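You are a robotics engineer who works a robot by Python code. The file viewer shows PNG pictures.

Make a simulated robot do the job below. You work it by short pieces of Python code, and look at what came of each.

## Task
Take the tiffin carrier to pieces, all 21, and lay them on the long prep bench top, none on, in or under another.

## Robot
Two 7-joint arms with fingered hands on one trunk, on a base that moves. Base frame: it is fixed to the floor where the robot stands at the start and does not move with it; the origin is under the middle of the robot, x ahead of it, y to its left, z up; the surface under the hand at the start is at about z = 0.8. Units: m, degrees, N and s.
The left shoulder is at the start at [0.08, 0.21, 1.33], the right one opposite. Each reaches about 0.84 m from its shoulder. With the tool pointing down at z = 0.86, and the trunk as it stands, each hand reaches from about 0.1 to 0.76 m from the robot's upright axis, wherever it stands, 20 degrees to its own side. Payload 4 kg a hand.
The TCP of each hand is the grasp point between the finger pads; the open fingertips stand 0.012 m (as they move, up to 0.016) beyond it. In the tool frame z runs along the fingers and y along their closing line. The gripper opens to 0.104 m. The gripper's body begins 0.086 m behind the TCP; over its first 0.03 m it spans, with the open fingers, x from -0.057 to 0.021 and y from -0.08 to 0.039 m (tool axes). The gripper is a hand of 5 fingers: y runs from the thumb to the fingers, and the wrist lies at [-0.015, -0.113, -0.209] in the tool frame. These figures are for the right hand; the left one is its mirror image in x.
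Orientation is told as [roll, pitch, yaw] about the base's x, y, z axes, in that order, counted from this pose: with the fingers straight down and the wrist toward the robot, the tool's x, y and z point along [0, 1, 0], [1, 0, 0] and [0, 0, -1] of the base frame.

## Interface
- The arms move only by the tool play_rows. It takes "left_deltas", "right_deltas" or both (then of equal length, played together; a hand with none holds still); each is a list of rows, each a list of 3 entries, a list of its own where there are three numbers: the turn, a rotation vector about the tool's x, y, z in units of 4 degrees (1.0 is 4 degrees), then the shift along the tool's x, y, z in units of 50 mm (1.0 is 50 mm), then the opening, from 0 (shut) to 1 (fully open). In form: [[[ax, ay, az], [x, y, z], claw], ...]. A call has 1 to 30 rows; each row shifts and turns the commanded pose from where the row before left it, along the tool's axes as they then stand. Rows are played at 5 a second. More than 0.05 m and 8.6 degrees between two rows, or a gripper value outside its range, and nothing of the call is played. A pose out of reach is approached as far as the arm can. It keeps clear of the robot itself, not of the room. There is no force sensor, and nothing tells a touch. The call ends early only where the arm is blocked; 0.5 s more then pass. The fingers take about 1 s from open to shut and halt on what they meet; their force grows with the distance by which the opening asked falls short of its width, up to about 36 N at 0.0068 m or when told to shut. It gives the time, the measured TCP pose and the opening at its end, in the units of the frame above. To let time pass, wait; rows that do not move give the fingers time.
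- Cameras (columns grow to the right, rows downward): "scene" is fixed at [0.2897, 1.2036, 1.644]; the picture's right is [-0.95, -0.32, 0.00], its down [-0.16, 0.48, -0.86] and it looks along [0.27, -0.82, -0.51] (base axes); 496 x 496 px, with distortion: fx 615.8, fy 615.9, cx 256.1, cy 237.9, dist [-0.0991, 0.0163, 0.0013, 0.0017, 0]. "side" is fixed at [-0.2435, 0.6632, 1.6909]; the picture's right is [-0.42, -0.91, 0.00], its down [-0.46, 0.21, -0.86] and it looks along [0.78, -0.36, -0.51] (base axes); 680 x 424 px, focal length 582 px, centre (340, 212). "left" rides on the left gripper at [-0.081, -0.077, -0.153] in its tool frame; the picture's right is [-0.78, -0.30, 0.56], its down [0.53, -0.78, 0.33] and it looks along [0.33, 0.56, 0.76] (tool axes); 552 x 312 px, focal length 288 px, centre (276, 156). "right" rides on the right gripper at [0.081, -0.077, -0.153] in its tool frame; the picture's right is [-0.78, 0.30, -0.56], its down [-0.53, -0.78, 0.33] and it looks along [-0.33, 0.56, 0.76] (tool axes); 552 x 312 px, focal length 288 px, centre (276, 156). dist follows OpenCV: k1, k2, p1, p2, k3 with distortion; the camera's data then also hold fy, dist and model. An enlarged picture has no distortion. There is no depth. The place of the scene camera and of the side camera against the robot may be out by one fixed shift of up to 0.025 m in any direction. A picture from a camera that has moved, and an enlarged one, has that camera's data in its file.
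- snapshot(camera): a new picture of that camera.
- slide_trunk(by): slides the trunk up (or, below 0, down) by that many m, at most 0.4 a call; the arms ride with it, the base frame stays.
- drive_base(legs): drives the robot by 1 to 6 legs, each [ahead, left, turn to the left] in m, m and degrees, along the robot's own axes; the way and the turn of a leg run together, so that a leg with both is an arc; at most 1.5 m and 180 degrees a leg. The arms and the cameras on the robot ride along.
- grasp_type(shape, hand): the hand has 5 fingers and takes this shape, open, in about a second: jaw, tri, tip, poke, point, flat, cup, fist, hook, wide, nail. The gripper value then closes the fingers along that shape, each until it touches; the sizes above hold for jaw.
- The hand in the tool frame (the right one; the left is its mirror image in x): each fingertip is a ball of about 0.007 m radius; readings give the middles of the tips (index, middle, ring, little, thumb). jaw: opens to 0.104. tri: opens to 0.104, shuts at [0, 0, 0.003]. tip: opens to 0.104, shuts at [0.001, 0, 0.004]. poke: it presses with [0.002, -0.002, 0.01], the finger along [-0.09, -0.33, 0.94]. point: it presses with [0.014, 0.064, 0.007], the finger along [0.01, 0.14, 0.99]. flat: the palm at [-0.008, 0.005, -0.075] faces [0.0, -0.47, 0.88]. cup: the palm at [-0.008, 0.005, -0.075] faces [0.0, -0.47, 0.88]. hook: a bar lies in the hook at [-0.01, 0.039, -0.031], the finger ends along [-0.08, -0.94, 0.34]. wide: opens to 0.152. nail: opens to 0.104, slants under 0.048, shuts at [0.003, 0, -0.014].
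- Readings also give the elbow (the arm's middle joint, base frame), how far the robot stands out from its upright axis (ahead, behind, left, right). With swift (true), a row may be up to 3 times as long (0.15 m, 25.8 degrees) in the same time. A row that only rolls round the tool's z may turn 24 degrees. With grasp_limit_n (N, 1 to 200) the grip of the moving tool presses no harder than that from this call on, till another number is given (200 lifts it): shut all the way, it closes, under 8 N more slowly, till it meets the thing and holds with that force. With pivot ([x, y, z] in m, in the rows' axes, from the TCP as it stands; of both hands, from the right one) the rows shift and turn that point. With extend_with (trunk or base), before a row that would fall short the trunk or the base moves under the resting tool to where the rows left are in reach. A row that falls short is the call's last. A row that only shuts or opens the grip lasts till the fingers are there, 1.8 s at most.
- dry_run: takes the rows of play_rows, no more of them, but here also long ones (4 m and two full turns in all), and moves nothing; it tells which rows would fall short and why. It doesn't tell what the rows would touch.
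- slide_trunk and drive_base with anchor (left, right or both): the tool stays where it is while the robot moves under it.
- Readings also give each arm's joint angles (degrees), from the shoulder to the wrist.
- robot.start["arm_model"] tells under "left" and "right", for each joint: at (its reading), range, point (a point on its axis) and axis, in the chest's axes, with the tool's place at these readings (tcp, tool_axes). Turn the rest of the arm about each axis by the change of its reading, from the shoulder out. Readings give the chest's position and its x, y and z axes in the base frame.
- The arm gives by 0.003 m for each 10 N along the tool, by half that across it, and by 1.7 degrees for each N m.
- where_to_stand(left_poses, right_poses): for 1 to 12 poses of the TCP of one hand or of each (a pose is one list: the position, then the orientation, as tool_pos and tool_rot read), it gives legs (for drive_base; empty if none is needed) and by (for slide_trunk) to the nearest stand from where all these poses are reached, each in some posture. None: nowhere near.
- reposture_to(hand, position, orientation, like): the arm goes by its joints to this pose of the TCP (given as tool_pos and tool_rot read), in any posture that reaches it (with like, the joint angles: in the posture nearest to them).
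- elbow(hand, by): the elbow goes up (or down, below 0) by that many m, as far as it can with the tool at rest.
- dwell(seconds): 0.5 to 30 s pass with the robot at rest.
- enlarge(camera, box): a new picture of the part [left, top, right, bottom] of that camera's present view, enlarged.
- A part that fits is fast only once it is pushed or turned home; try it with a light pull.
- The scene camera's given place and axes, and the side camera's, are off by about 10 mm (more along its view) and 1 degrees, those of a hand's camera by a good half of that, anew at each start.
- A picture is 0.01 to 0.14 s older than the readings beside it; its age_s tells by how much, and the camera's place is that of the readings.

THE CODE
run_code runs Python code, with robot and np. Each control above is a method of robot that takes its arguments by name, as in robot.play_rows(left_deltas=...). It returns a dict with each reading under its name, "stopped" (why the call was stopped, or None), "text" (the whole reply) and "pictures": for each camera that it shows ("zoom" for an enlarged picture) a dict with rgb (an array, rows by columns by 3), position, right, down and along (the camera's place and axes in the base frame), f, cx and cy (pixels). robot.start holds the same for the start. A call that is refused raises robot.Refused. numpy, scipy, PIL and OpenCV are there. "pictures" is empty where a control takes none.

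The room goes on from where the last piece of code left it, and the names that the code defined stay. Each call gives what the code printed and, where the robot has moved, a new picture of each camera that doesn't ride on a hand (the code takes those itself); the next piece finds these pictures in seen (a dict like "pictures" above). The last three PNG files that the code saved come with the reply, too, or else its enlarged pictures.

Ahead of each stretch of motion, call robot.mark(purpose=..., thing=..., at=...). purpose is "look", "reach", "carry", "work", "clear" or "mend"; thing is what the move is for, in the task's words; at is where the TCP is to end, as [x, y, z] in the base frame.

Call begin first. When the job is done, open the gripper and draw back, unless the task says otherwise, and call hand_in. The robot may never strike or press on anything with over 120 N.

Request:
begin()

```text
The code runs in /workdir/runs/start0.
time_s: 0.0
left_tool_pos: [0.3202, 0.3995, 1.2317]
left_tool_rot: [-0.1, 0.0, 0.0]
left_grip_width: 0.1035
left_shape: jaw
left_fingertips: [[-0.006, 0.058, 0.0028], [0.0109, 0.0591, 0.0045], [0.029, 0.0597, -0.0002], [0.0438, 0.0568, -0.0192], [-0.0004, -0.0584, 0.0019]]
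left_joint angles: [-84.9, -66.5, 141.7, 120.3, 82.6, -109.0, 8.8]
left_elbow: [0.0443, 0.477, 1.1972]
right_tool_pos: [0.6143, 0.0162, 1.1981]
right_tool_rot: [-0.2, 0.1, 0.0]
right_grip_width: 0.1036
right_shape: jaw
right_fingertips: [[0.0058, 0.0574, 0.003], [-0.011, 0.0587, 0.003], [-0.028, 0.0592, -0.0005], [-0.0436, 0.0569, -0.0196], [0.0002, -0.0589, 0.0015]]
right_joint angles: [-6.1, 72.1, -38.0, 68.2, 18.0, -98.9, 39.6]
right_elbow: [0.3587, -0.194, 1.2218]
trunk travel left (down, up): [-0.705, 0.135]
robot x, y, heading: [-0.0025, 0.0023, 0.1]
stands out: [0.691, 0.27, 0.543, 0.279]
chest position: [0.0035, 0.0017, 1.3304]
chest axes: [[1.0, 0.0, -0.0023], [0.0, 1.0, -0.0014], [0.0023, 0.0014, 1.0]]
at 0 s; pictures: scene, side
```

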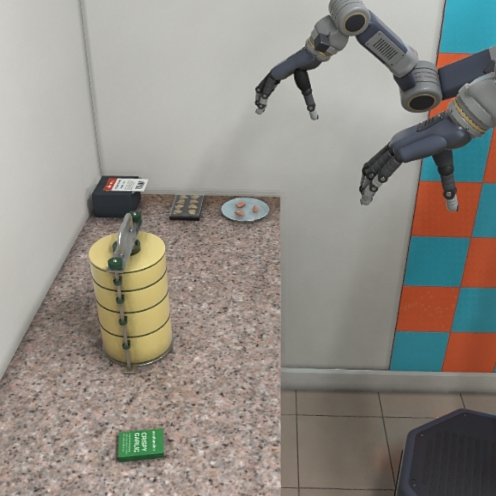

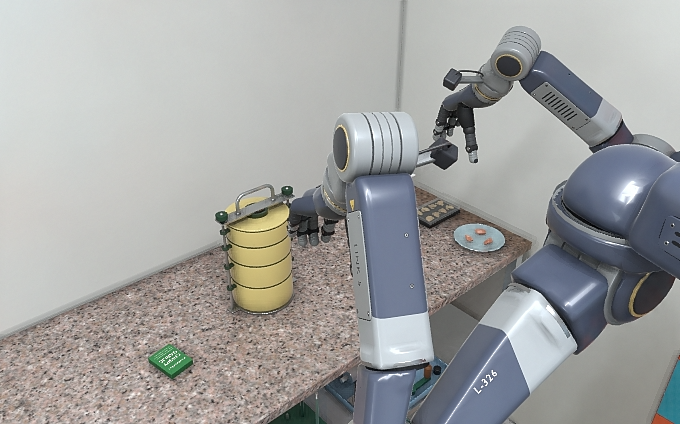

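```python
print(robot.start.keys())
print(robot.start['text'] if 'text' in robot.start else '')
r=robot.enlarge(camera='scene', box=[60,195,210,385])
r2=robot.enlarge(camera='side', box=[190,170,330,325])
for k in (r,r2):
    p=k['pictures']['zoom']; print({a:(b if a!='rgb' else b.shape) for a,b in p.items()})
print(robot.start['arm_model'])
```

```text
dict_keys(['stopped', 'text', 'time_s', 'left_tool_pos', 'left_tool_rot', 'left_grip_width', 'left_shape', 'left_fingertips', 'left_joint angles', 'left_elbow', 'right_tool_pos', 'right_tool_rot', 'right_grip_width', 'right_shape', 'right_fingertips', 'right_joint angles', 'right_elbow', 'trunk travel left (down, up)', 'robot x, y, heading', 'stands out', 'chest position', 'chest axes', 'pictures', 'arm_model'])
time_s: 0.0
left_tool_pos: [0.3202, 0.3995, 1.2317]
left_tool_rot: [-0.1, 0.0, 0.0]
left_grip_width: 0.1035
left_shape: jaw
left_fingertips: [[-0.006, 0.058, 0.0028], [0.0109, 0.0591, 0.0045], [0.029, 0.0597, -0.0002], [0.0438, 0.0568, -0.0192], [-0.0004, -0.0584, 0.0019]]
left_joint angles: [-84.9, -66.5, 141.7, 120.3, 82.6, -109.0, 8.8]
left_elbow: [0.0443, 0.477, 1.1972]
right_tool_pos: [0.6143, 0.0162, 1.1981]
right_tool_rot: [-0.2, 0.1, 0.0]
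right_grip_width: 0.1036
right_shape: jaw
right_fingertips: [[0.0058, 0.0574, 0.003], [-0.011, 0.0587, 0.003], [-0.028, 0.0592, -0.0005], [-0.0436, 0.0569, -0.0196], [0.0002, -0.0589, 0.0015]]
right_joint angles: [-6.1, 72.1, -38.0, 68.2, 18.0, -98.9, 39.6]
right_elbow: [0.3587, -0.194, 1.2218]
trunk travel left (down, up): [-0.705, 0.135]
robot x, y, heading: [-0.0025, 0.0023, 0.1]
stands out: [0.691, 0.27, 0.543, 0.279]
chest position: [0.0035, 0.0017, 1.3304]
chest axes: [[1.0, 0.0, -0.0023], [0.0, 1.0, -0.0014], [0.0023, 0.0014, 1.0]]
{'position': array([0.2897, 1.2036, 1.644 ]), 'right': array([-0.949 , -0.3152,  0.    ]), 'down': array([-0.1595,  0.4801, -0.8626]), 'along': array([ 0.2719, -0.8186, -0.5059]), 'f': 1583.1, 'cx': 563.7, 'cy': 111.8, 'age_s': 0.1, 'rgb': (496, 496, 3)}
{'position': array([-0.2435,  0.6632,  1.6909]), 'right': array([-0.4175, -0.9087,  0.    ]), 'down': array([-0.4644,  0.2133, -0.8596]), 'along': array([ 0.7811, -0.3588, -0.511 ]), 'f': 1593.3, 'cx': 558.8, 'cy': 114.9, 'age_s': 0.066, 'rgb': (424, 680, 3)}
{'left': {'at': [-84.92, -66.45, 141.74, 120.29, 82.58, -109.03, 8.78], 'range': [[-107.0, 107.0], [-66.0, 124.0], [-147.0, 147.0], [2.0, 147.0], [-164.0, 164.0], [-115.0, 115.0], [-172.0, 172.0]], 'point': [[0.0768, 0.208, 0.0706], [0.0769, 0.2081, 0.0006], [0.0697, 0.2904, -0.0353], [0.0411, 0.4749, -0.1334], [0.0892, 0.4416, -0.0547], [0.2009, 0.4121, 0.1135], [0.2432, 0.4121, 0.0577]], 'axis': [[-0.0023, -0.0014, 1.0], [-0.9961, -0.0885, -0.0024], [0.0802, -0.9137, 0.3984], [0.8053, -0.1761, -0.5661], [-0.5477, 0.1446, -0.8241], [-0.121, -0.9883, -0.0929], [-0.6041, -0.0009, 0.7969]], 'slides': [False, False, False, False, False, False, False], 'tcp': [0.315, 0.3973, -0.0955], 'tool_axes': [[-0.0007, 1.0, 0.0007], [1.0, 0.0007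, 0.0028], [0.0028, 0.0007, -1.0]]}, 'right': {'at': [-6.08, 72.13, -38.03, 68.18, 17.95, -98.85, 39.6], 'range': [[-107.0, 107.0], [-66.0, 124.0], [-147.0, 147.0], [2.0, 147.0], [-164.0, 164.0], [-115.0, 115.0], [-172.0, 172.0]], 'point': [[0.0768, -0.212, 0.07], [0.0769, -0.2119, 0.0], [0.1622, -0.2028, -0.0274], [0.3576, -0.1943, -0.1064], [0.3905, -0.131, -0.0391], [0.4952, -0.0027, 0.08], [0.5375, -0.0026, 0.0243]], 'axis': [[0.0023, 0.0014, -1.0], [0.1059, -0.9944, -0.0012], [0.9471, 0.1012, -0.3045], [0.27, -0.7641, 0.5859], [0.513, 0.6291, 0.584], [0.508, -0.7709, 0.3842], [0.6047, 0.0015, -0.7965]], 'slides': [False, False, False, False, False, False, False], 'tcp': [0.6094, 0.0127, -0.1288], 'tool_axes': [[-0.0004, 1.0, 0.0016], [1.0, 0.0004, 0.0036], [0.0036, 0.0016, -1.0]]}}
at 0 s; pictures: 002_zoom.png, 003_zoom.png
```

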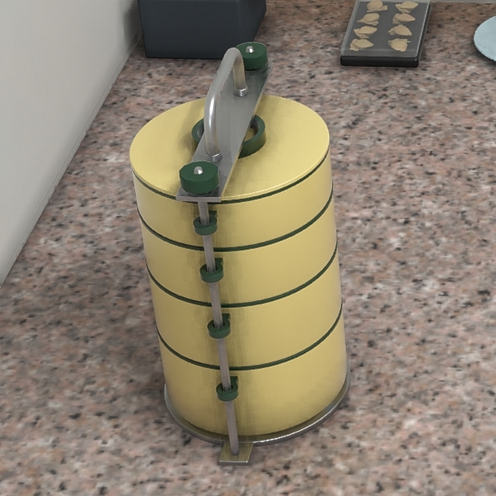

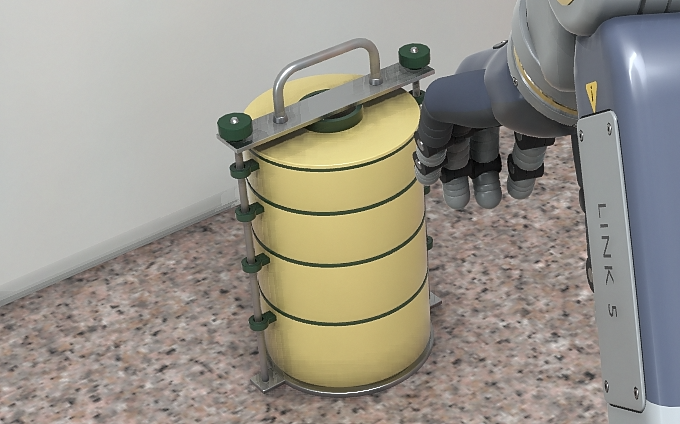

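```python
from PIL import Image
import cv2
def save(p,name,scale=1):
    im=Image.fromarray(p['rgb'].astype(np.uint8))
    if scale!=1: im=im.resize((int(im.width*scale),int(im.height*scale)),Image.LANCZOS)
    im.save(name)
Z={}
Z['sc_top']=robot.enlarge(camera='scene', box=[85,205,170,290])['pictures']['zoom']
Z['sd_top']=robot.enlarge(camera='side', box=[200,175,315,247])['pictures']['zoom']
Z['sc_bot']=robot.enlarge(camera='scene', box=[90,290,180,380])['pictures']['zoom']
save(Z['sc_top'],'a.png',2);save(Z['sd_top'],'b.png',2);save(Z['sc_bot'],'c.png',2)
print({k:(v if k!='rgb' else 0) for k,v in robot.start['pictures']['scene'].items()})
print({k:(v if k!='rgb' else 0) for k,v in robot.start['pictures']['side'].items()})
```

```text
{'position': array([0.2897, 1.2036, 1.644 ]), 'right': array([-0.949 , -0.3152,  0.    ]), 'down': array([-0.1595,  0.4801, -0.8626]), 'along': array([ 0.2719, -0.8186, -0.5059]), 'f': 615.8, 'cx': 256.1, 'cy': 237.9, 'fy': 615.9, 'dist': array([-0.0991,  0.0163,  0.0013,  0.0017,  0.    ]), 'model': 'radial', 'age_s': 0.1, 'rgb': 0}
{'position': array([-0.2435,  0.6632,  1.6909]), 'right': array([-0.4175, -0.9087,  0.    ]), 'down': array([-0.4644,  0.2133, -0.8596]), 'along': array([ 0.7811, -0.3588, -0.511 ]), 'f': 582.5, 'cx': 340.0, 'cy': 212.0, 'age_s': 0.066, 'rgb': 0}
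at 0 s; pictures: a.png, b.png, c.png
```

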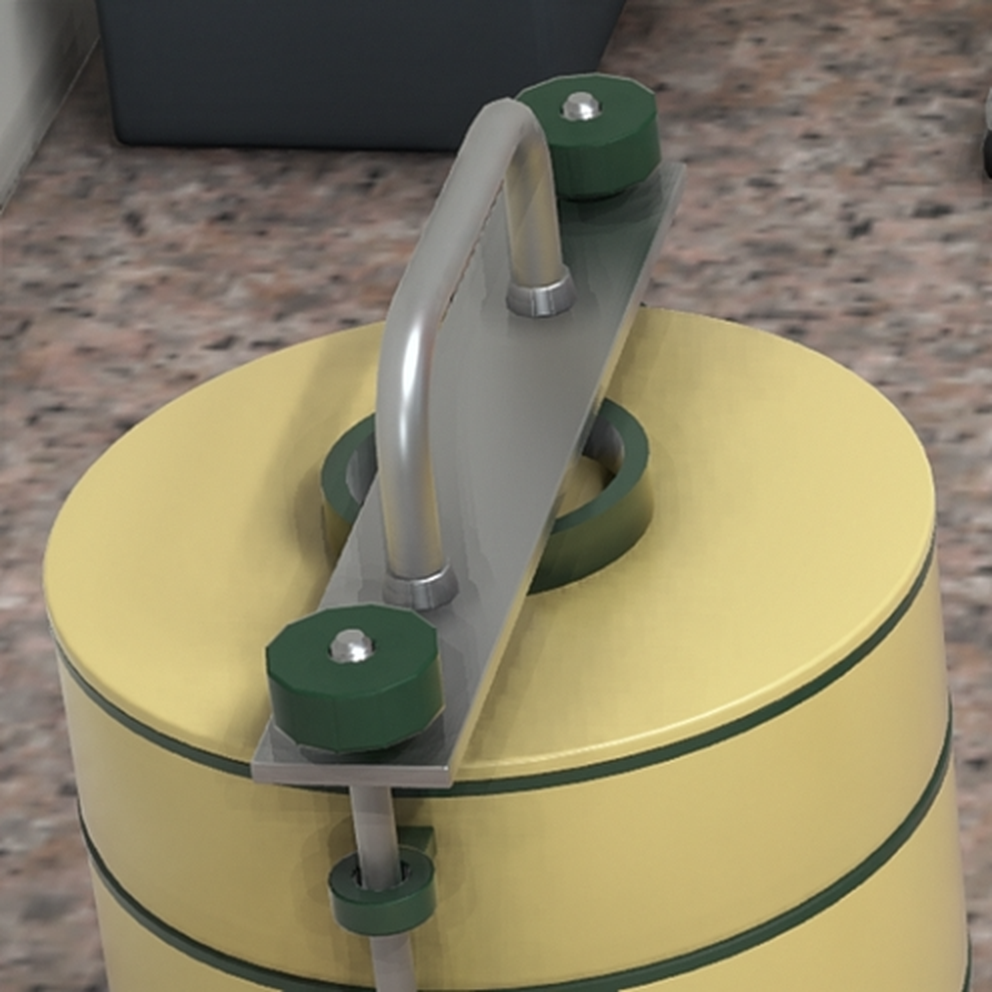

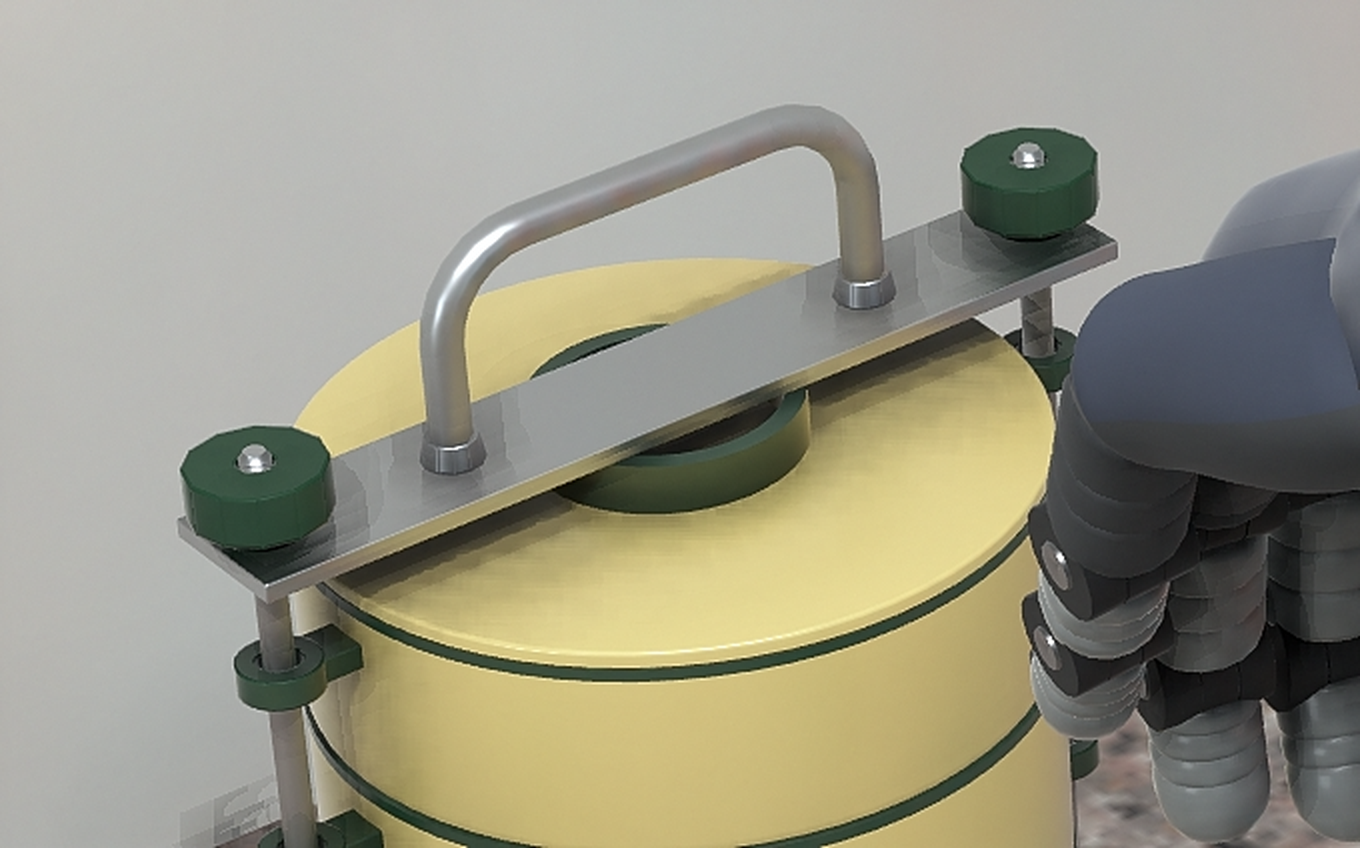

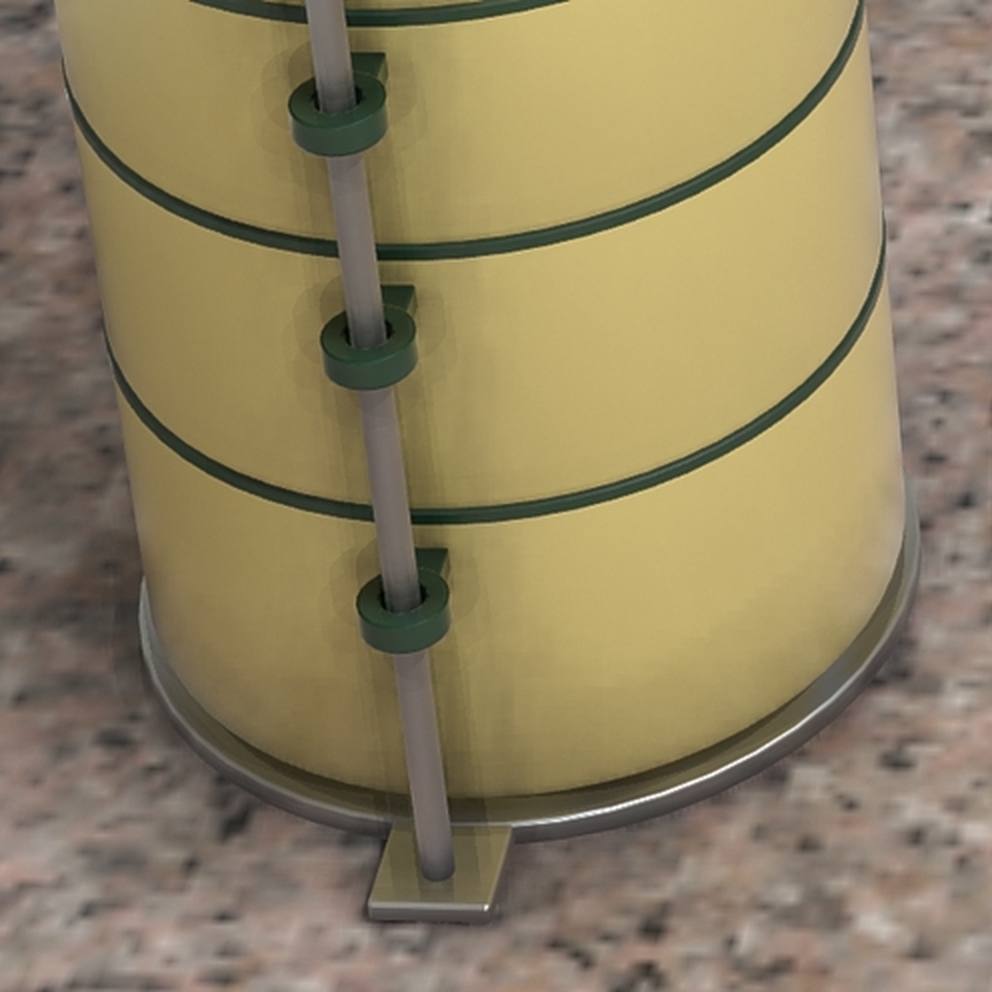

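```python
L0=robot.snapshot(camera='left')['pictures']['left']
R0=robot.snapshot(camera='right')['pictures']['right']
save(L0,'a.png',2);save(R0,'b.png',2)
S0=robot.snapshot(camera='scene')['pictures']['scene']; D0=robot.snapshot(camera='side')['pictures']['side']
save(S0,'c.png',2)
for p in (L0,R0): print({k:(v if k!='rgb' else 0) for k,v in p.items()})
```

```text
{'position': array([0.2441, 0.3205, 1.3858]), 'right': array([-0.2963, -0.7768, -0.5556]), 'down': array([-0.7782,  0.5337, -0.3311]), 'along': array([ 0.5537,  0.3342, -0.7626]), 'f': 288.2, 'cx': 276.0, 'cy': 156.0, 'age_s': 0.03, 'rgb': 0}
{'position': array([0.5381, 0.0991, 1.3513]), 'right': array([ 0.2972, -0.7753,  0.5572]), 'down': array([-0.7766, -0.5358, -0.3313]), 'along': array([ 0.5555, -0.3342, -0.7614]), 'f': 288.2, 'cx': 276.0, 'cy': 156.0, 'age_s': 0.024, 'rgb': 0}
at 0 s; pictures: a.png, b.png, c.png
```

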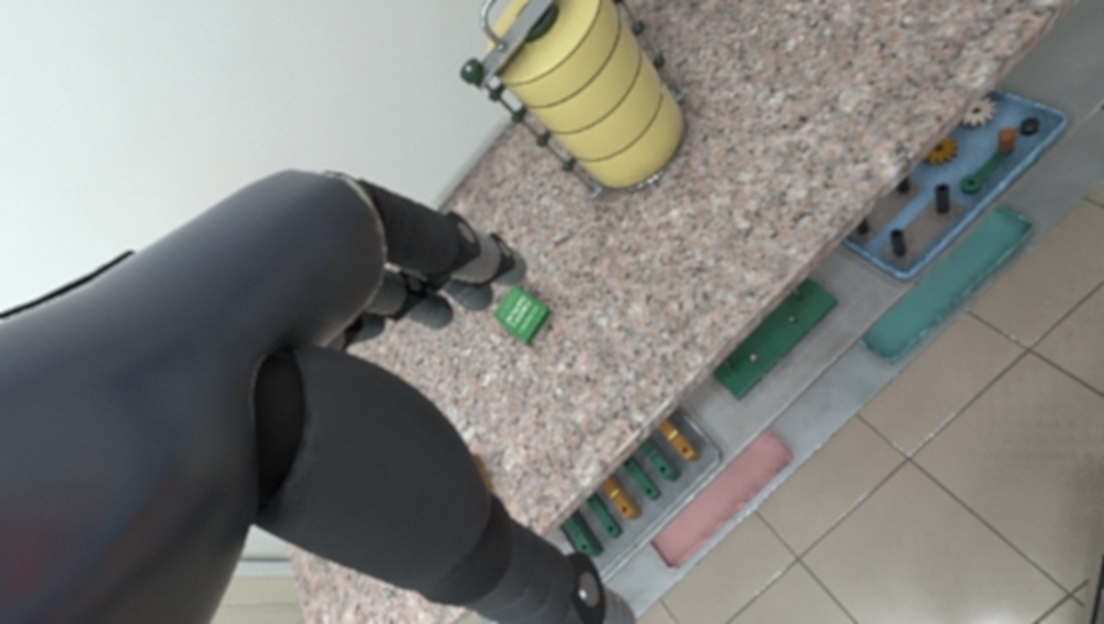

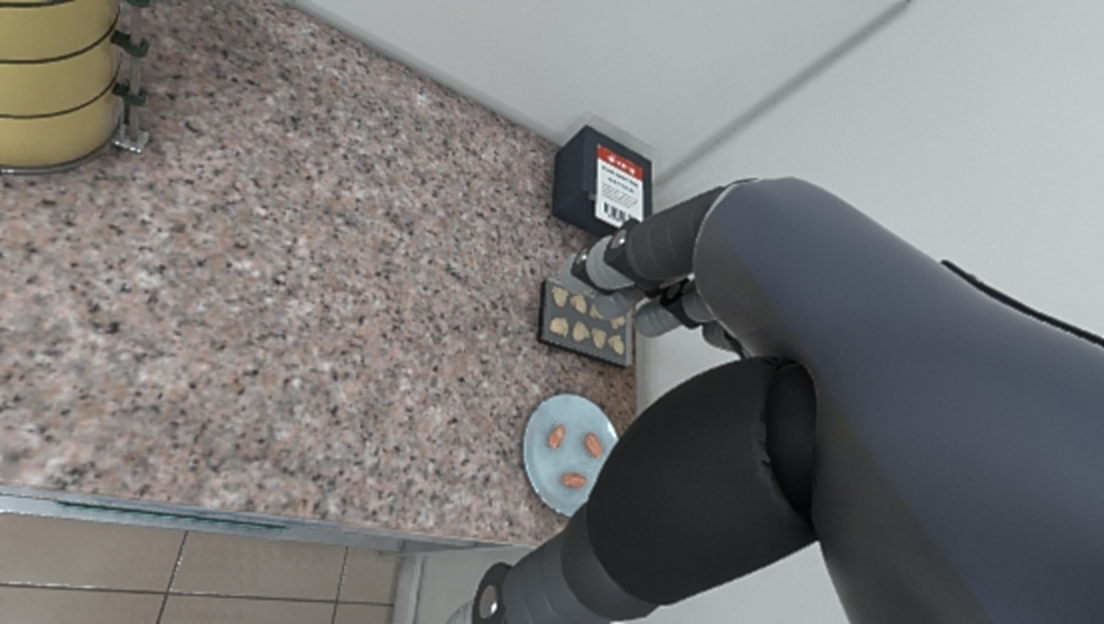

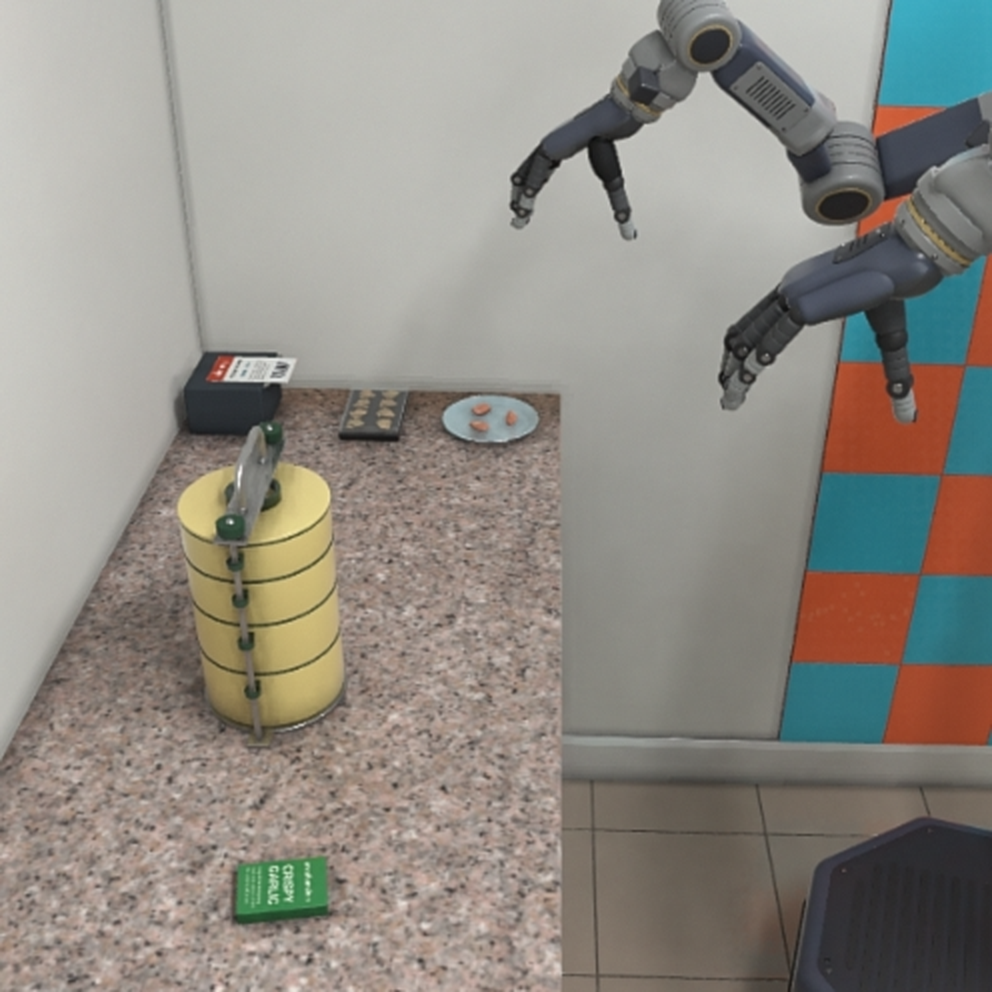

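```python
from scipy.spatial.transform import Rotation as Rot
from scipy.optimize import least_squares
np.set_printoptions(precision=4,suppress=True,linewidth=160)
def camR(p):
    M=np.array([p['right'],p['down'],p['along']],float)
    U,s,Vt=np.linalg.svd(M); return U@Vt
def ray(p,u,v):
    fy=p.get('fy',p['f'])
    if 'dist' in p and p.get('dist') is not None:
        K=np.array([[p['f'],0,p['cx']],[0,fy,p['cy']],[0,0,1.]])
        x,y=cv2.undistortPoints(np.array([[[u,v]]],float),K,np.array(p['dist'],float))[0,0]
    else: x,y=(u-p['cx'])/p['f'],(v-p['cy'])/fy
    d=camR(p).T@np.array([x,y,1.]); return np.array(p['position'],float),d/np.linalg.norm(d)
def proj(p,X):
    X=np.atleast_2d(np.array(X,float)); c=(X-np.array(p['position']))@camR(p).T
    x=c[:,0]/c[:,2]; y=c[:,1]/c[:,2]
    if 'dist' in p and p.get('dist') is not None:
        k1,k2,p1,p2,k3=p['dist']; r2=x*x+y*y; f=1+k1*r2+k2*r2**2+k3*r2**3
        x,y=x*f+2*p1*x*y+p2*(r2+2*x*x), y*f+p1*(r2+2*y*y)+2*p2*x*y
    o=np.stack([p['cx']+p['f']*x,p['cy']+p.get('fy',p['f'])*y],1)
    return o[0] if len(o)==1 else o
def onz(p,u,v,z):
    o,d=ray(p,u,v); return o+d*(z-o[2])/d[2]
def tri(*obs):
    A=np.zeros((3,3));b=np.zeros(3);rs=[]
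    for p,u,v in obs:
        o,d=ray(p,u,v); P=np.eye(3)-np.outer(d,d); A+=P;b+=P@o;rs.append((o,P))
    X=np.linalg.solve(A,b); return X,[round(float(np.linalg.norm(P@(X-o))),4) for o,P in rs]
print('rodtop L',tri((Z['sc_top'],351/2,640/2),(Z['sd_top'],255/2,453/2)))
print('rodtop R',tri((Z['sc_top'],581/2,102/2),(Z['sd_top'],1029/2,151/2)))
print('rodtop L',tri((Z['sc_top'],351/2,640/2),(Z['sd_top'],255/2,453/2),(L0,468/2,68/2)))
print('bar corner',tri((Z['sc_top'],449/2,770/2),(Z['sd_top'],268/2,585/2)))
print('bar corner',tri((Z['sc_top'],253/2,768/2),(Z['sd_top'],179/2,522/2)))
print('bar corner',tri((Z['sc_top'],684/2,166/2),(Z['sd_top'],1117/2,242/2)))
Z['sd_all']=r2['pictures']['zoom'];Z['sc_all']=r['pictures']['zoom']
print('rod foot',tri((Z['sc_bot'],437/2,872/2),(Z['sd_all'],267,379)))
print('garlic',tri((S0,282/2,884/2),(D0,170,358),(L0,520/2,312/2)))
print('plate',tri((S0,490/2,418/2),(D0,479,238),(R0,573/2,455/2)))
for u,v in [(560,396),(561,700),(561,990),(200,395),(180,430),(0,770)]: print('scene',onz(S0,u/2,v/2,0.8))
for u,v in [(0,338),(215,248),(532,243),(350,368),(262,424)]: print('side',onz(D0,u,v,0.8))
for u,v in [(0,484),(530,545),(290,0),(550,140),(636,380)]: print('R',onz(R0,u/2,v/2,0.8))
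for u,v in [(1075,0),(540,535),(440,210),(500,130),(295,550),(310,620),(480,470)]: print('L',onz(L0,u/2,v/2,0.8))
```

```text
rodtop L (array([0.7868, 0.4553, 1.0861]), [0.0059, 0.0059])
rodtop R (array([0.8348, 0.2954, 1.0858]), [0.0058, 0.0058])
rodtop L (array([0.7897, 0.451 , 1.0778]), [0.0102, 0.0051, 0.0095])
bar corner (array([0.7708, 0.459 , 1.0691]), [0.0059, 0.0059])
bar corner (array([0.7981, 0.4676, 1.069 ]), [0.006, 0.006])
bar corner (array([0.8241, 0.2826, 1.0689]), [0.0059, 0.0059])
rod foot (array([0.7899, 0.4528, 0.8349]), [0.0078, 0.0078])
garlic (array([0.6826, 0.6087, 0.8375]), [0.0116, 0.0074, 0.0092])
plate (array([ 0.7772, -0.2069,  0.8495]), [0.0158, 0.0057, 0.0104])
scene [ 0.75   -0.4132  0.8   ]
scene [0.5507 0.2575 0.8   ]
scene [0.4508 0.5959 0.8   ]
scene [ 1.2771 -0.2441  0.8   ]
scene [ 1.2455 -0.1349  0.8   ]
scene [1.0406 0.536  0.8   ]
side [0.938  0.9415 0.8   ]
side [1.0862 0.4253 0.8   ]
side [ 0.7466 -0.3721  0.8   ]
side [0.5372 0.2818 0.8   ]
side [0.4788 0.4907 0.8   ]
R [0.5536 0.1973 0.8   ]
R [ 0.6766 -0.2144  0.8   ]
R [1.093  0.3025 0.8   ]
R [ 1.1904 -0.0433  0.8   ]
R [ 0.9268 -0.2921  0.8   ]
L [ 0.6244 -0.0347  0.8   ]
L [0.4166 0.6916 0.8   ]
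L [0.9802 0.7045 0.8   ]
L [1.0401 0.5477 0.8   ]
L [0.5718 1.1304 0.8   ]
L [0.4617 1.1047 0.8   ]
L [0.5261 0.752  0.8   ]
at 0 s; pictures: none, as the robot has not moved
```

```python
R_base=np.array([[0,1,0],[1,0,0],[0,0,-1.]]).T  # columns: tool x,y,z
def rpy2R(rpy): return Rot.from_euler('xyz',rpy,degrees=True).as_matrix()@R_base
def R2rpy(R): return Rot.from_matrix(R@R_base.T).as_euler('xyz',degrees=True)
ST=dict(robot.start)
def pose(h,st=None):
    st=st or ST
    return np.array(st[h+'_tool_pos'],float),rpy2R(st[h+'_tool_rot'])
def tips(h,st=None):
    st=st or ST
    p,R=pose(h,st); return p+np.array(st[h+'_fingertips'])@R.T
def zoom(cam,box):
    p=robot.enlarge(camera=cam,box=[float(b) for b in box])['pictures']['zoom']; p['cam']=cam; return p
from PIL import ImageDraw
def draw(p,name,pts=(),scale=2,lines=(),rad=3):
    im=Image.fromarray(p['rgb'].astype(np.uint8)); im=im.resize((int(im.width*scale),int(im.height*scale)),Image.LANCZOS)
    d=ImageDraw.Draw(im)
    for X in pts:
        u,v=proj(p,X)*scale; d.ellipse([u-rad,v-rad,u+rad,v+rad],outline=(255,0,0))
    for L in lines:
        uv=proj(p,L)*scale; d.line([tuple(q) for q in uv],fill=(255,0,255))
    if name: im.save(name)
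    return im
Z['sc_R']=zoom('scene',[245,55,330,140]); Z['sc_L']=zoom('scene',[350,125,470,245])
Z['sd_R']=zoom('side',[400,105,515,177]); Z['sd_L']=zoom('side',[260,190,375,262])
a=draw(Z['sc_R'],'a.png',tips('right'));b=draw(Z['sc_L'],'b.png',tips('left'))
c=draw(Z['sd_R'],None,tips('right'),1.5);d=draw(Z['sd_L'],None,tips('left'),1.5)
im=Image.new('RGB',(c.width,c.height*2));im.paste(c,(0,0));im.paste(d,(0,c.height));im.save('c.png')
print(c.size)
```

```text
(1020, 636)
at 0 s; pictures: a.png, b.png, c.png
```

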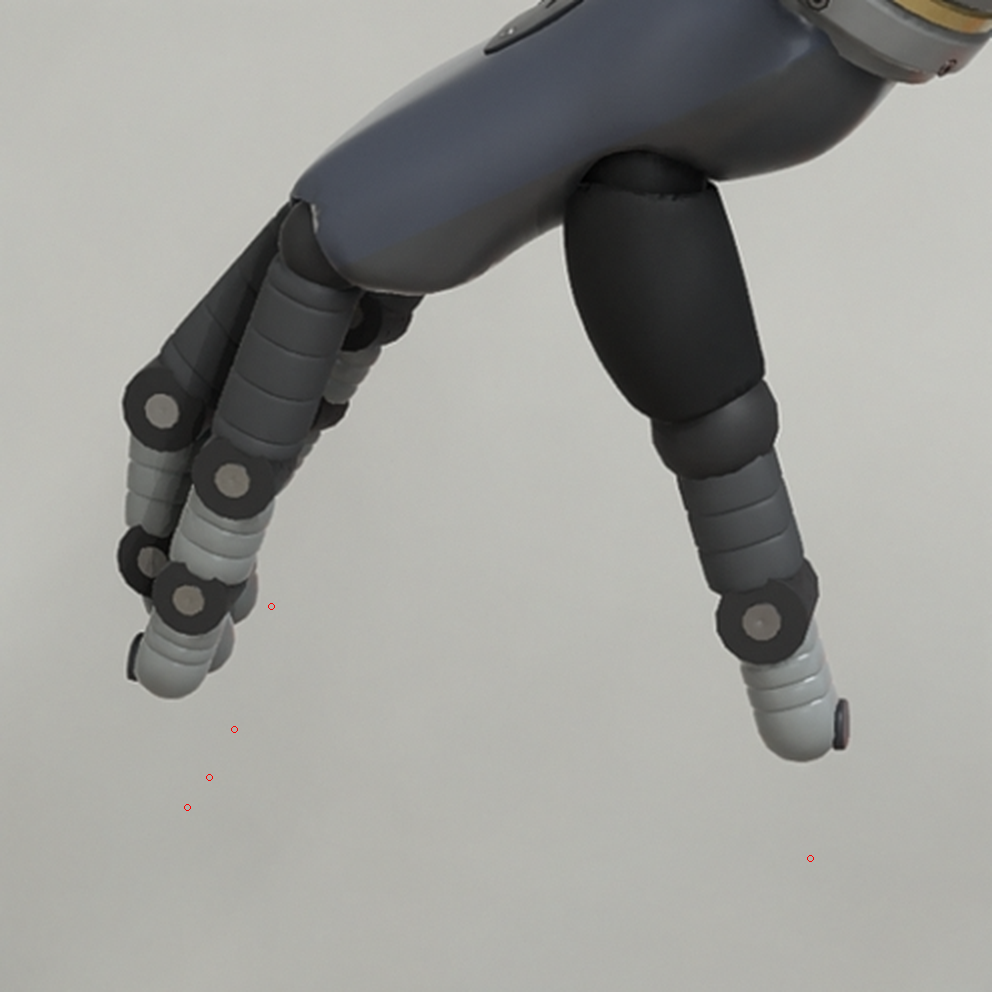

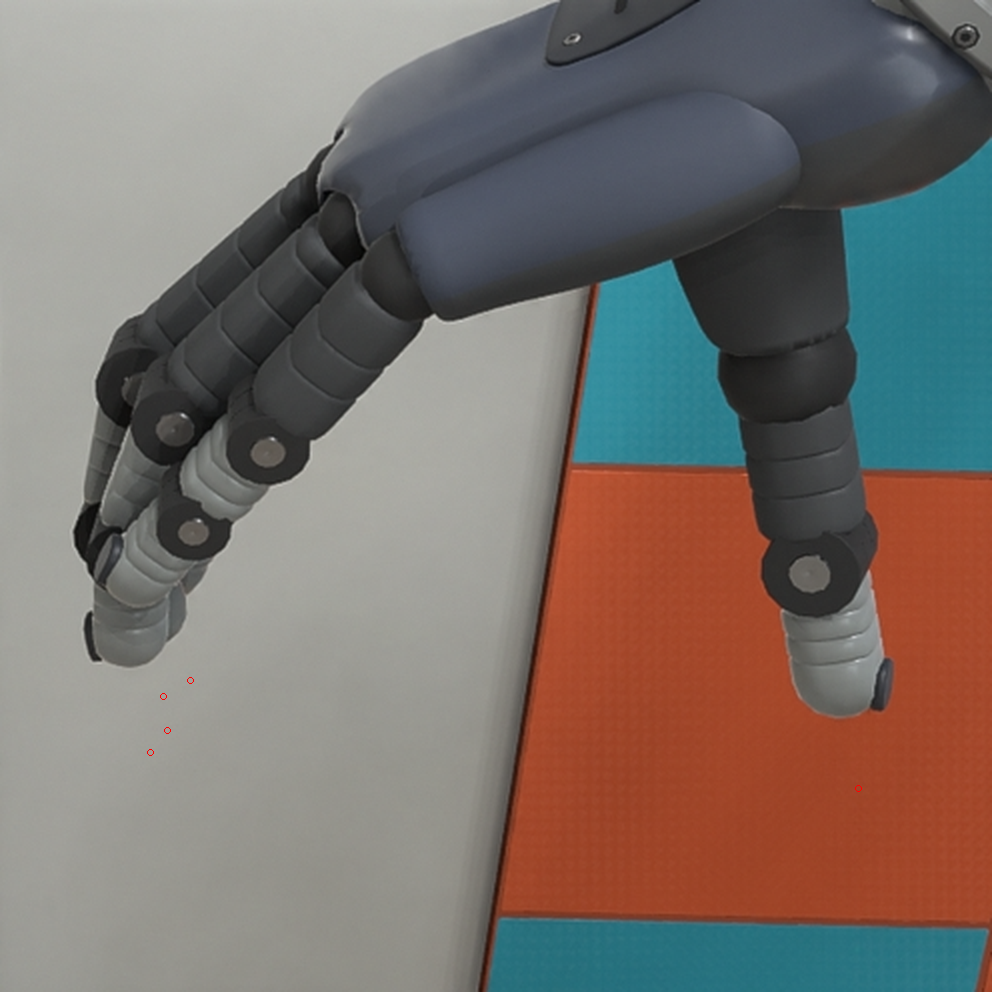

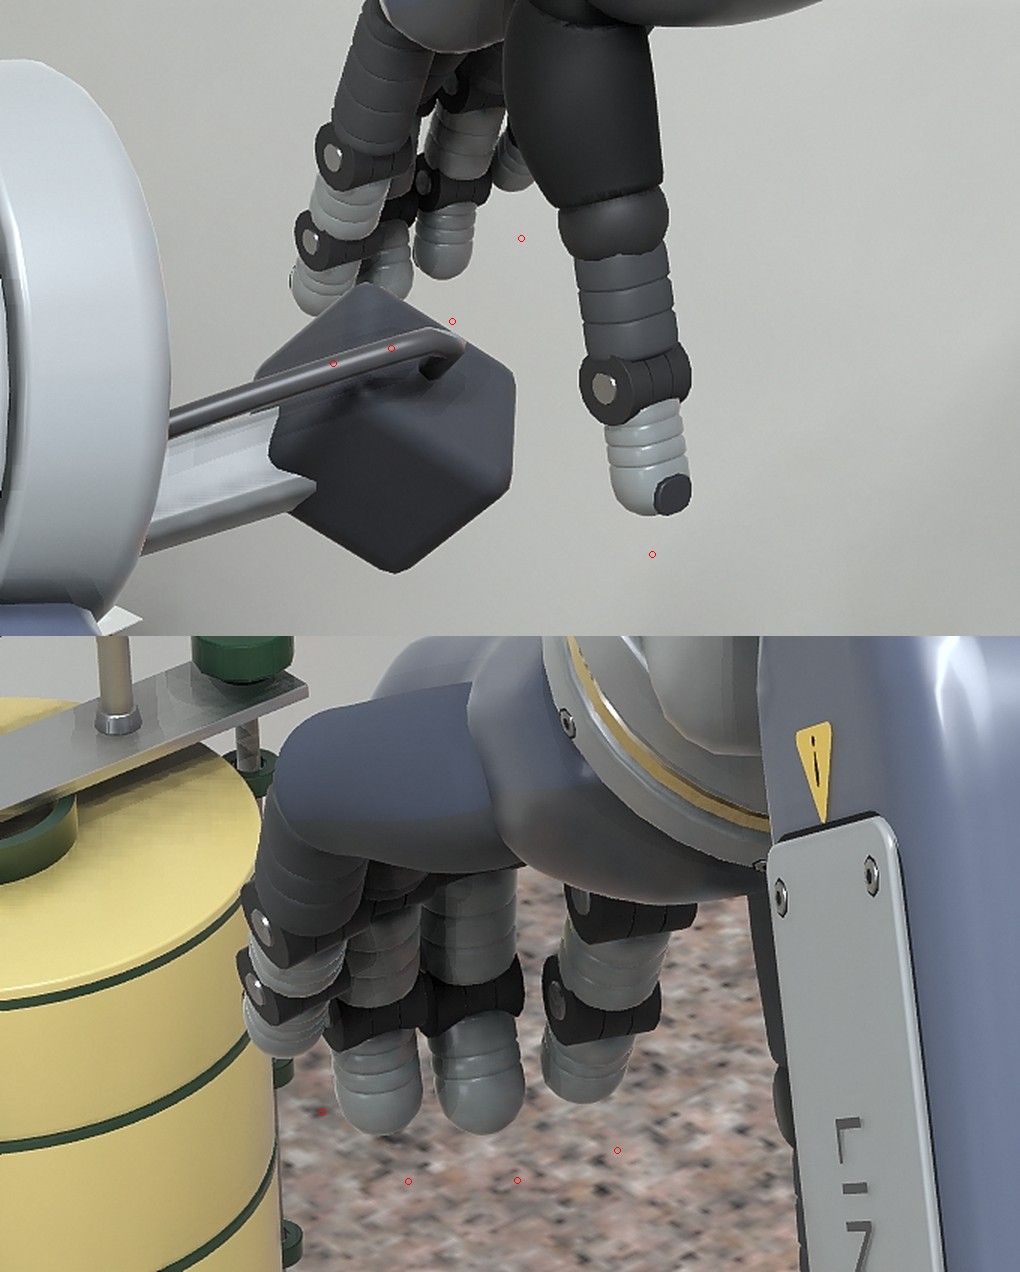

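```python
import copy
CAL={c:np.zeros(6) for c in ('scene','side','left','right')}  # rotvec, shift in camera axes
def fix(p,cal=None):
    cal=CAL[p['cam']] if cal is None else cal
    R=camR(p); q=dict(p)
    q['position']=np.array(p['position'],float)+R.T@cal[3:]
    R2=Rot.from_rotvec(cal[:3]).as_matrix()@R
    q['right'],q['down'],q['along']=R2
    return q
S0['cam']='scene';D0['cam']='side';L0['cam']='left';R0['cam']='right'
for k in Z: Z[k]['cam']='scene' if k.startswith('sc') else 'side'
SZ={'scene':(496,496),'side':(680,424),'left':(552,312),'right':(552,312)}
def tiles(cam,n,region=None):
    W,H=SZ[cam]; out=[]
    for i in range(n):
        for j in range(n):
            if region is None or (i,j) in region:
                out.append(zoom(cam,[i*W/n,j*H/n,(i+1)*W/n,(j+1)*H/n]))
    return out
T0={'scene':tiles('scene',3,[(0,1),(1,1),(0,2),(1,2)]),'side':tiles('side',3,[(0,1),(0,2),(1,1),(1,2),(2,1)]),'left':tiles('left',3,[(1,0),(2,0),(1,1),(1,2),(2,1)]),'right':tiles('right',3,[(0,0),(0,1),(0,2),(1,0),(1,1),(1,2)])}
tipobs=[(Z['sc_R'],tips('right')[4],(801/2,716/2)),(Z['sc_R'],tips('right')[0],(172/2,663/2)),
(Z['sc_L'],tips('left')[4],(836/2,674/2)),(Z['sc_L'],tips('left')[2],(130/2,631/2)),(Z['sc_L'],tips('left')[3],(140/2,572/2)),
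(Z['sd_R'],tips('right')[4],(649/1.5,478/1.5)),(Z['sd_R'],tips('right')[2],(444/1.5,250/1.5)),(Z['sd_R'],tips('right')[0],(320/1.5,286/1.5)),
(Z['sd_L'],tips('left')[0],(584/1.5,(1061-636)/1.5)),(Z['sd_L'],tips('left')[1],(481/1.5,(1091-636)/1.5)),(Z['sd_L'],tips('left')[2],(379/1.5,(1091-636)/1.5)),(Z['sd_L'],tips('left')[3],(285/1.5,(1017-636)/1.5))]
ptobs=[[(Z['sc_top'],351/2,640/2),(Z['sd_top'],255/2,453/2)],[(Z['sc_top'],581/2,102/2),(Z['sd_top'],1029/2,151/2)],[(Z['sc_top'],449/2,770/2),(Z['sd_top'],268/2,585/2)],
[(Z['sc_top'],253/2,768/2),(Z['sd_top'],179/2,522/2)],[(Z['sc_top'],684/2,166/2),(Z['sd_top'],1117/2,242/2)],[(Z['sc_bot'],437/2,872/2),(Z['sd_all'],267,379)],
[(S0,282/2,884/2),(D0,170,358),(L0,520/2,312/2)],[(S0,490/2,418/2),(D0,479,238),(R0,573/2,455/2)]]
cams=['scene','side','left','right']
def bundle(tipobs,ptobs,plobs,z0=0.82,verbose=True):
    def res(x):
        cal={c:x[6*i:6*i+6] for i,c in enumerate(cams)}; sh=x[24:27]; zt=x[27]; r=[]
        cache={}
        def F(p):
            if id(p) not in cache:
                q=fix(p,cal[p['cam']]); cache[id(p)]=q
            return cache[id(p)]
        for p,X,(u,v) in tipobs:
            o,d=ray(F(p),u,v); e=(X-o)-d*((X-o)@d); r+=list(e/0.001)
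        for ob in ptobs:
            obs=[(F(p),u,v) for p,u,v in ob]; X,_=tri(*obs)
            for q,u,v in obs:
                o,d=ray(q,u,v); e=(X-o)-d*((X-o)@d); r+=list(e/(0.0007 if q['f']>800 else 0.003))
        for (pa,ua,pb,ub) in plobs:
            A=onzN(F(pa),ua,zt);B=onzN(F(pb),ub,zt); r+=list(((A-B)[:,:2]/0.002).ravel()/np.sqrt(max(1,len(A)/15)))
        for c in cams:
            if c in('scene','side'):
                R=camR(S0 if c=='scene' else D0)
                r+=list(cal[c][:3]/np.radians(0.7))+list((cal[c][3:]-R@sh)/0.008)
            else: r+=list(cal[c][:3]/np.radians(0.4))+list(cal[c][3:]/0.004)
        r+=list(sh/0.014)
        return np.array(r)
    x0=np.concatenate([CAL[c] for c in cams]+[np.zeros(3),[z0]])
    s=least_squares(res,x0,loss='soft_l1',x_scale=0.01)
    for i,c in enumerate(cams):
        CAL[c]=s.x[6*i:6*i+6]
        if verbose: print(c,np.degrees(CAL[c][:3]),CAL[c][3:])
    print('shift',s.x[24:27],'zt',s.x[27],'rms',np.sqrt(np.mean(s.fun**2)))
    return s.x[27]
def onzN(p,uv,z):
    uv=np.asarray(uv,float); d=np.c_[(uv[:,0]-p['cx'])/p['f'],(uv[:,1]-p['cy'])/p['f'],np.ones(len(uv))]@camR(p)
    o=np.array(p['position']); return o+d*((z-o[2])/d[:,2])[:,None]
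ZT=bundle(tipobs,ptobs,[])
for ob in ptobs: print(tri(*[(fix(p),u,v) for p,u,v in ob]))
```

```text
scene [ 0.5192 -0.0431  0.4726] [0.004  0.0144 0.002 ]
side [ 0.0926 -0.0157  0.0163] [0.0044 0.0137 0.0136]
left [ 0.1017 -0.1294  0.0055] [0.0009 0.0007 0.    ]
right [-0.2628 -0.1585  0.0448] [ 0.0014 -0.002   0.0004]
shift [-0.0019 -0.0007 -0.0141] zt 1.2031557716394832 rms 0.2961345982232869
(array([0.7888, 0.4508, 1.0589]), [0.0001, 0.0001])
(array([0.837 , 0.2902, 1.0584]), [0.0, 0.0])
(array([0.7724, 0.4546, 1.042 ]), [0.0001, 0.0001])
(array([0.8003, 0.4632, 1.0415]), [0.0, 0.0])
(array([0.826 , 0.2775, 1.0414]), [0.0001, 0.0001])
(array([0.7902, 0.4497, 0.8059]), [0.0, 0.0])
(array([0.6809, 0.6104, 0.8188]), [0.0001, 0.0007, 0.0007])
(array([ 0.7913, -0.2279,  0.8117]), [0.0022, 0.0008, 0.0014])
at 0 s; pictures: 032_zoom.png, 033_zoom.png, 034_zoom.png
```

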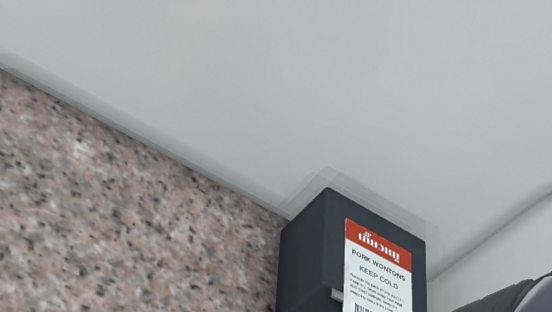

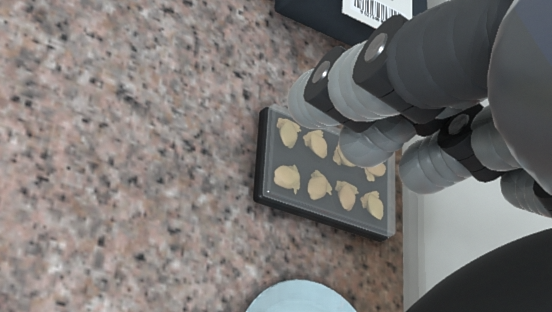

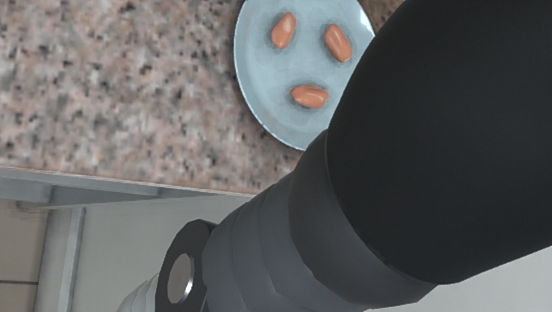

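```python
def ortho(p,z,x0,x1,y0,y1,res=0.001,frame=None):
    # image rows: x decreasing; cols: y decreasing. frame=(origin2, heading)
    xs=np.arange(x1,x0,-res); ys=np.arange(y1,y0,-res)
    X,Y=np.meshgrid(xs,ys,indexing='ij'); P=np.c_[X.ravel(),Y.ravel(),np.full(X.size,z)]
    if frame is not None: P=B2W(P)
    uv=proj(p,P).astype(np.float32); dep=(P-p['position'])@np.array(p['along'])
    uv[dep<0.02]=-10
    H,W=p['rgb'].shape[:2]
    m=((uv[:,0]>1)&(uv[:,0]<W-2)&(uv[:,1]>1)&(uv[:,1]<H-2)).reshape(X.shape)
    im=cv2.remap(p['rgb'].astype(np.uint8),uv[:,0].reshape(X.shape)-0.5,uv[:,1].reshape(X.shape)-0.5,cv2.INTER_LINEAR)
    return im,m,P.reshape(X.shape+(3,))
def match(pa,pb,z,ext=(0.35,1.25,-0.4,1.2),w=24,s=14,step=40,thr=0.7):
    a,ma,P=ortho(fix(pa),z,*ext,res=0.001); b,mb,_=ortho(fix(pb),z,*ext,res=0.001)
    if (ma&mb).sum()<4000: return None
    def g(i):
        i=cv2.cvtColor(i,cv2.COLOR_RGB2GRAY).astype(np.float32); return cv2.GaussianBlur(i,(0,0),1.2)-cv2.GaussianBlur(i,(0,0),6)
    a=g(a);b=g(b);A=[];B=[]
    for i in range(w+s,a.shape[0]-w-s,step):
        for j in range(w+s,a.shape[1]-w-s,step):
            if not ma[i-w:i+w+1,j-w:j+w+1].all() or not mb[i-w-s:i+w+s+1,j-w-s:j+w+s+1].all(): continue
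            t=a[i-w:i+w+1,j-w:j+w+1]
            if t.std()<4 or min(np.abs(t[:w,:w]).mean(),np.abs(t[w:,:w]).mean(),np.abs(t[:w,w:]).mean(),np.abs(t[w:,w:]).mean())<3: continue
            c=cv2.matchTemplate(b[i-w-s:i+w+s+1,j-w-s:j+w+s+1],t,cv2.TM_CCOEFF_NORMED)
            _,mx,_,(jj,ii)=cv2.minMaxLoc(c)
            if mx<thr or ii in(0,2*s) or jj in (0,2*s): continue
            di=0.5*(c[ii-1,jj]-c[ii+1,jj])/(c[ii-1,jj]-2*mx+c[ii+1,jj]); dj=0.5*(c[ii,jj-1]-c[ii,jj+1])/(c[ii,jj-1]-2*mx+c[ii,jj+1])
            A.append(P[i,j]);B.append(P[i,j]-0.001*np.array([ii-s+di,jj-s+dj,0]))
    if len(A)<2: return None
    return (pa,proj(fix(pa),np.array(A)),pb,proj(fix(pb),np.array(B)))
plobs=[]
for i,ca in enumerate(cams):
    for cb in cams[i+1:]:
        n=0
        for pa in T0[ca]:
            for pb in T0[cb]:
                # quick overlap test
                _,ma,_=ortho(fix(pa),0.8,0.35,1.25,-0.4,1.2,0.02);_,mb,_=ortho(fix(pb),0.8,0.35,1.25,-0.4,1.2,0.02)
                if (ma&mb).sum()<20: continue
                m=match(pa,pb,0.802)
                if m: plobs.append(m); n+=len(m[1])
        print(ca,cb,n)
ZT=bundle(tipobs,ptobs[:6],plobs,0.802)
for ob in ptobs: print(tri(*[(fix(p),u,v) for p,u,v in ob]))
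print([round(float(np.median(np.linalg.norm(onzN(fix(a),ua,ZT)-onzN(fix(b),ub,ZT),axis=1)))*1000,1) for a,ua,b,ub in plobs])
```

```text
scene side 57
scene left 36
scene right 38
side left 33
side right 13
left right 9
scene [0.4895 0.1152 0.4268] [0.0072 0.0145 0.0043]
side [ 0.0595 -0.2038  0.0118] [0.0014 0.014  0.0184]
left [-0.1698 -0.1739  0.3494] [0.0058 0.0015 0.0116]
right [-0.3659 -0.5559  0.1116] [0.0002 0.0004 0.0104]
shift [-0.0016 -0.0008 -0.0152] zt 0.8021080619161859 rms 0.8711517403846465
(array([0.7893, 0.4486, 1.0584]), [0.0, 0.0])
(array([0.8378, 0.2881, 1.0578]), [0.0, 0.0])
(array([0.7729, 0.4525, 1.0416]), [0.0002, 0.0002])
(array([0.8009, 0.4609, 1.0409]), [0.0001, 0.0001])
(array([0.8268, 0.2755, 1.0409]), [0.0, 0.0])
(array([0.7917, 0.447 , 0.805 ]), [0.0004, 0.0004])
(array([0.6834, 0.6063, 0.8154]), [0.0006, 0.0015, 0.0011])
(array([ 0.7947, -0.2323,  0.8096]), [0.002, 0.0011, 0.001])
[0.2, 2.7, 1.0, 7.4, 0.5, 0.4, 0.2, 0.4, 0.3, 1.0, 0.4, 0.2, 1.0, 2.1, 0.2, 0.5, 0.9, 1.1, 2.8, 1.1, 4.5, 0.1, 0.3]
at 0 s; pictures: none, as the robot has not moved
```

```python
for a,ua,b,ub in plobs:
    e=(onzN(fix(a),ua,ZT)-onzN(fix(b),ub,ZT))[:,:2]*1000
    print(a['cam'],b['cam'],len(e),np.median(e,0),e.std(0),onzN(fix(a),ua,ZT).mean(0))
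Z['L_f']=zoom('left',[160,90,298,168]);Z['R_f']=zoom('right',[254,100,392,178])
Z['L_t']=zoom('left',[230,234,368,312]);Z['R_t']=zoom('right',[184,234,322,312])
def sheet(ims,name,cols=2):
    w=max(i.width for i in ims);h=max(i.height for i in ims);rows=(len(ims)+cols-1)//cols
    im=Image.new('RGB',(w*cols,h*rows))
    for k,i in enumerate(ims): im.paste(i,((k%cols)*w,(k//cols)*h))
    im.save(name)
sheet([draw(Z['L_f'],None,tips('left'),1.5),draw(Z['R_f'],None,tips('right'),1.5),draw(Z['L_t'],None,tips('left'),1.5),draw(Z['R_t'],None,tips('right'),1.5)],'a.png')
```

```text
scene side 23 [-0.0397  0.1031] [1.7273 2.002 ] [0.8052 0.611  0.8021]
scene side 4 [2.0422 1.3791] [4.0967 5.347 ] [ 0.8836 -0.1289  0.8021]
scene side 3 [0.975  0.1794] [0.0467 0.0355] [0.7062 0.2276 0.8021]
scene side 7 [-3.6274 -6.4852] [2.1319 2.7203] [ 0.7624 -0.2558  0.8021]
scene side 20 [ 0.4261 -0.1753] [0.1877 0.1474] [0.6066 0.3808 0.8021]
scene left 4 [ 0.3803 -0.2458] [0.1203 0.1366] [0.9525 0.5407 0.8021]
scene left 4 [-0.1011 -0.2146] [0.1825 0.1171] [0.7322 0.5806 0.8021]
scene left 15 [0.2795 0.1858] [0.0846 0.1084] [0.6797 0.1424 0.8021]
scene left 13 [-0.2803 -0.1558] [0.1038 0.0805] [0.5939 0.4807 0.8021]
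scene right 4 [ 0.9945 -0.1477] [0.047  0.1476] [1.0131 0.2707 0.8021]
scene right 8 [0.1107 0.0927] [0.3439 0.231 ] [1.1388 0.0357 0.8021]
scene right 8 [ 0.1893 -0.1361] [0.085  0.1315] [0.743  0.156  0.8021]
scene right 12 [-0.3466  0.9023] [0.4778 0.3693] [ 0.8802 -0.0756  0.8021]
scene right 6 [0.135 1.653] [0.9739 5.3815] [ 0.7136 -0.1587  0.8021]
side left 22 [ 0.131  -0.0169] [0.8092 1.6448] [0.688  0.6553 0.8021]
side left 8 [-0.4018  0.2106] [0.0328 0.1262] [0.5886 0.4499 0.8021]
side left 3 [-0.8535 -0.3104] [0.0838 0.1523] [0.693  0.2134 0.8021]
side right 2 [-0.7131 -0.872 ] [0.0762 0.1451] [0.9124 0.2195 0.8021]
side right 5 [-2.1506 -0.1212] [4.8112 3.9548] [ 0.9081 -0.1601  0.8021]
side right 2 [-0.8634 -0.6332] [0.0349 0.0051] [0.7129 0.2001 0.8021]
side right 4 [ 1.9785 -1.1436] [4.0891 2.3616] [ 0.7225 -0.1896  0.8021]
left right 2 [ 0.0387 -0.1415] [0.0013 0.0018] [0.9103 0.2416 0.8021]
left right 7 [-0.1257 -0.2644] [0.1259 0.0608] [0.7325 0.1626 0.8021]
at 0 s; pictures: a.png
```

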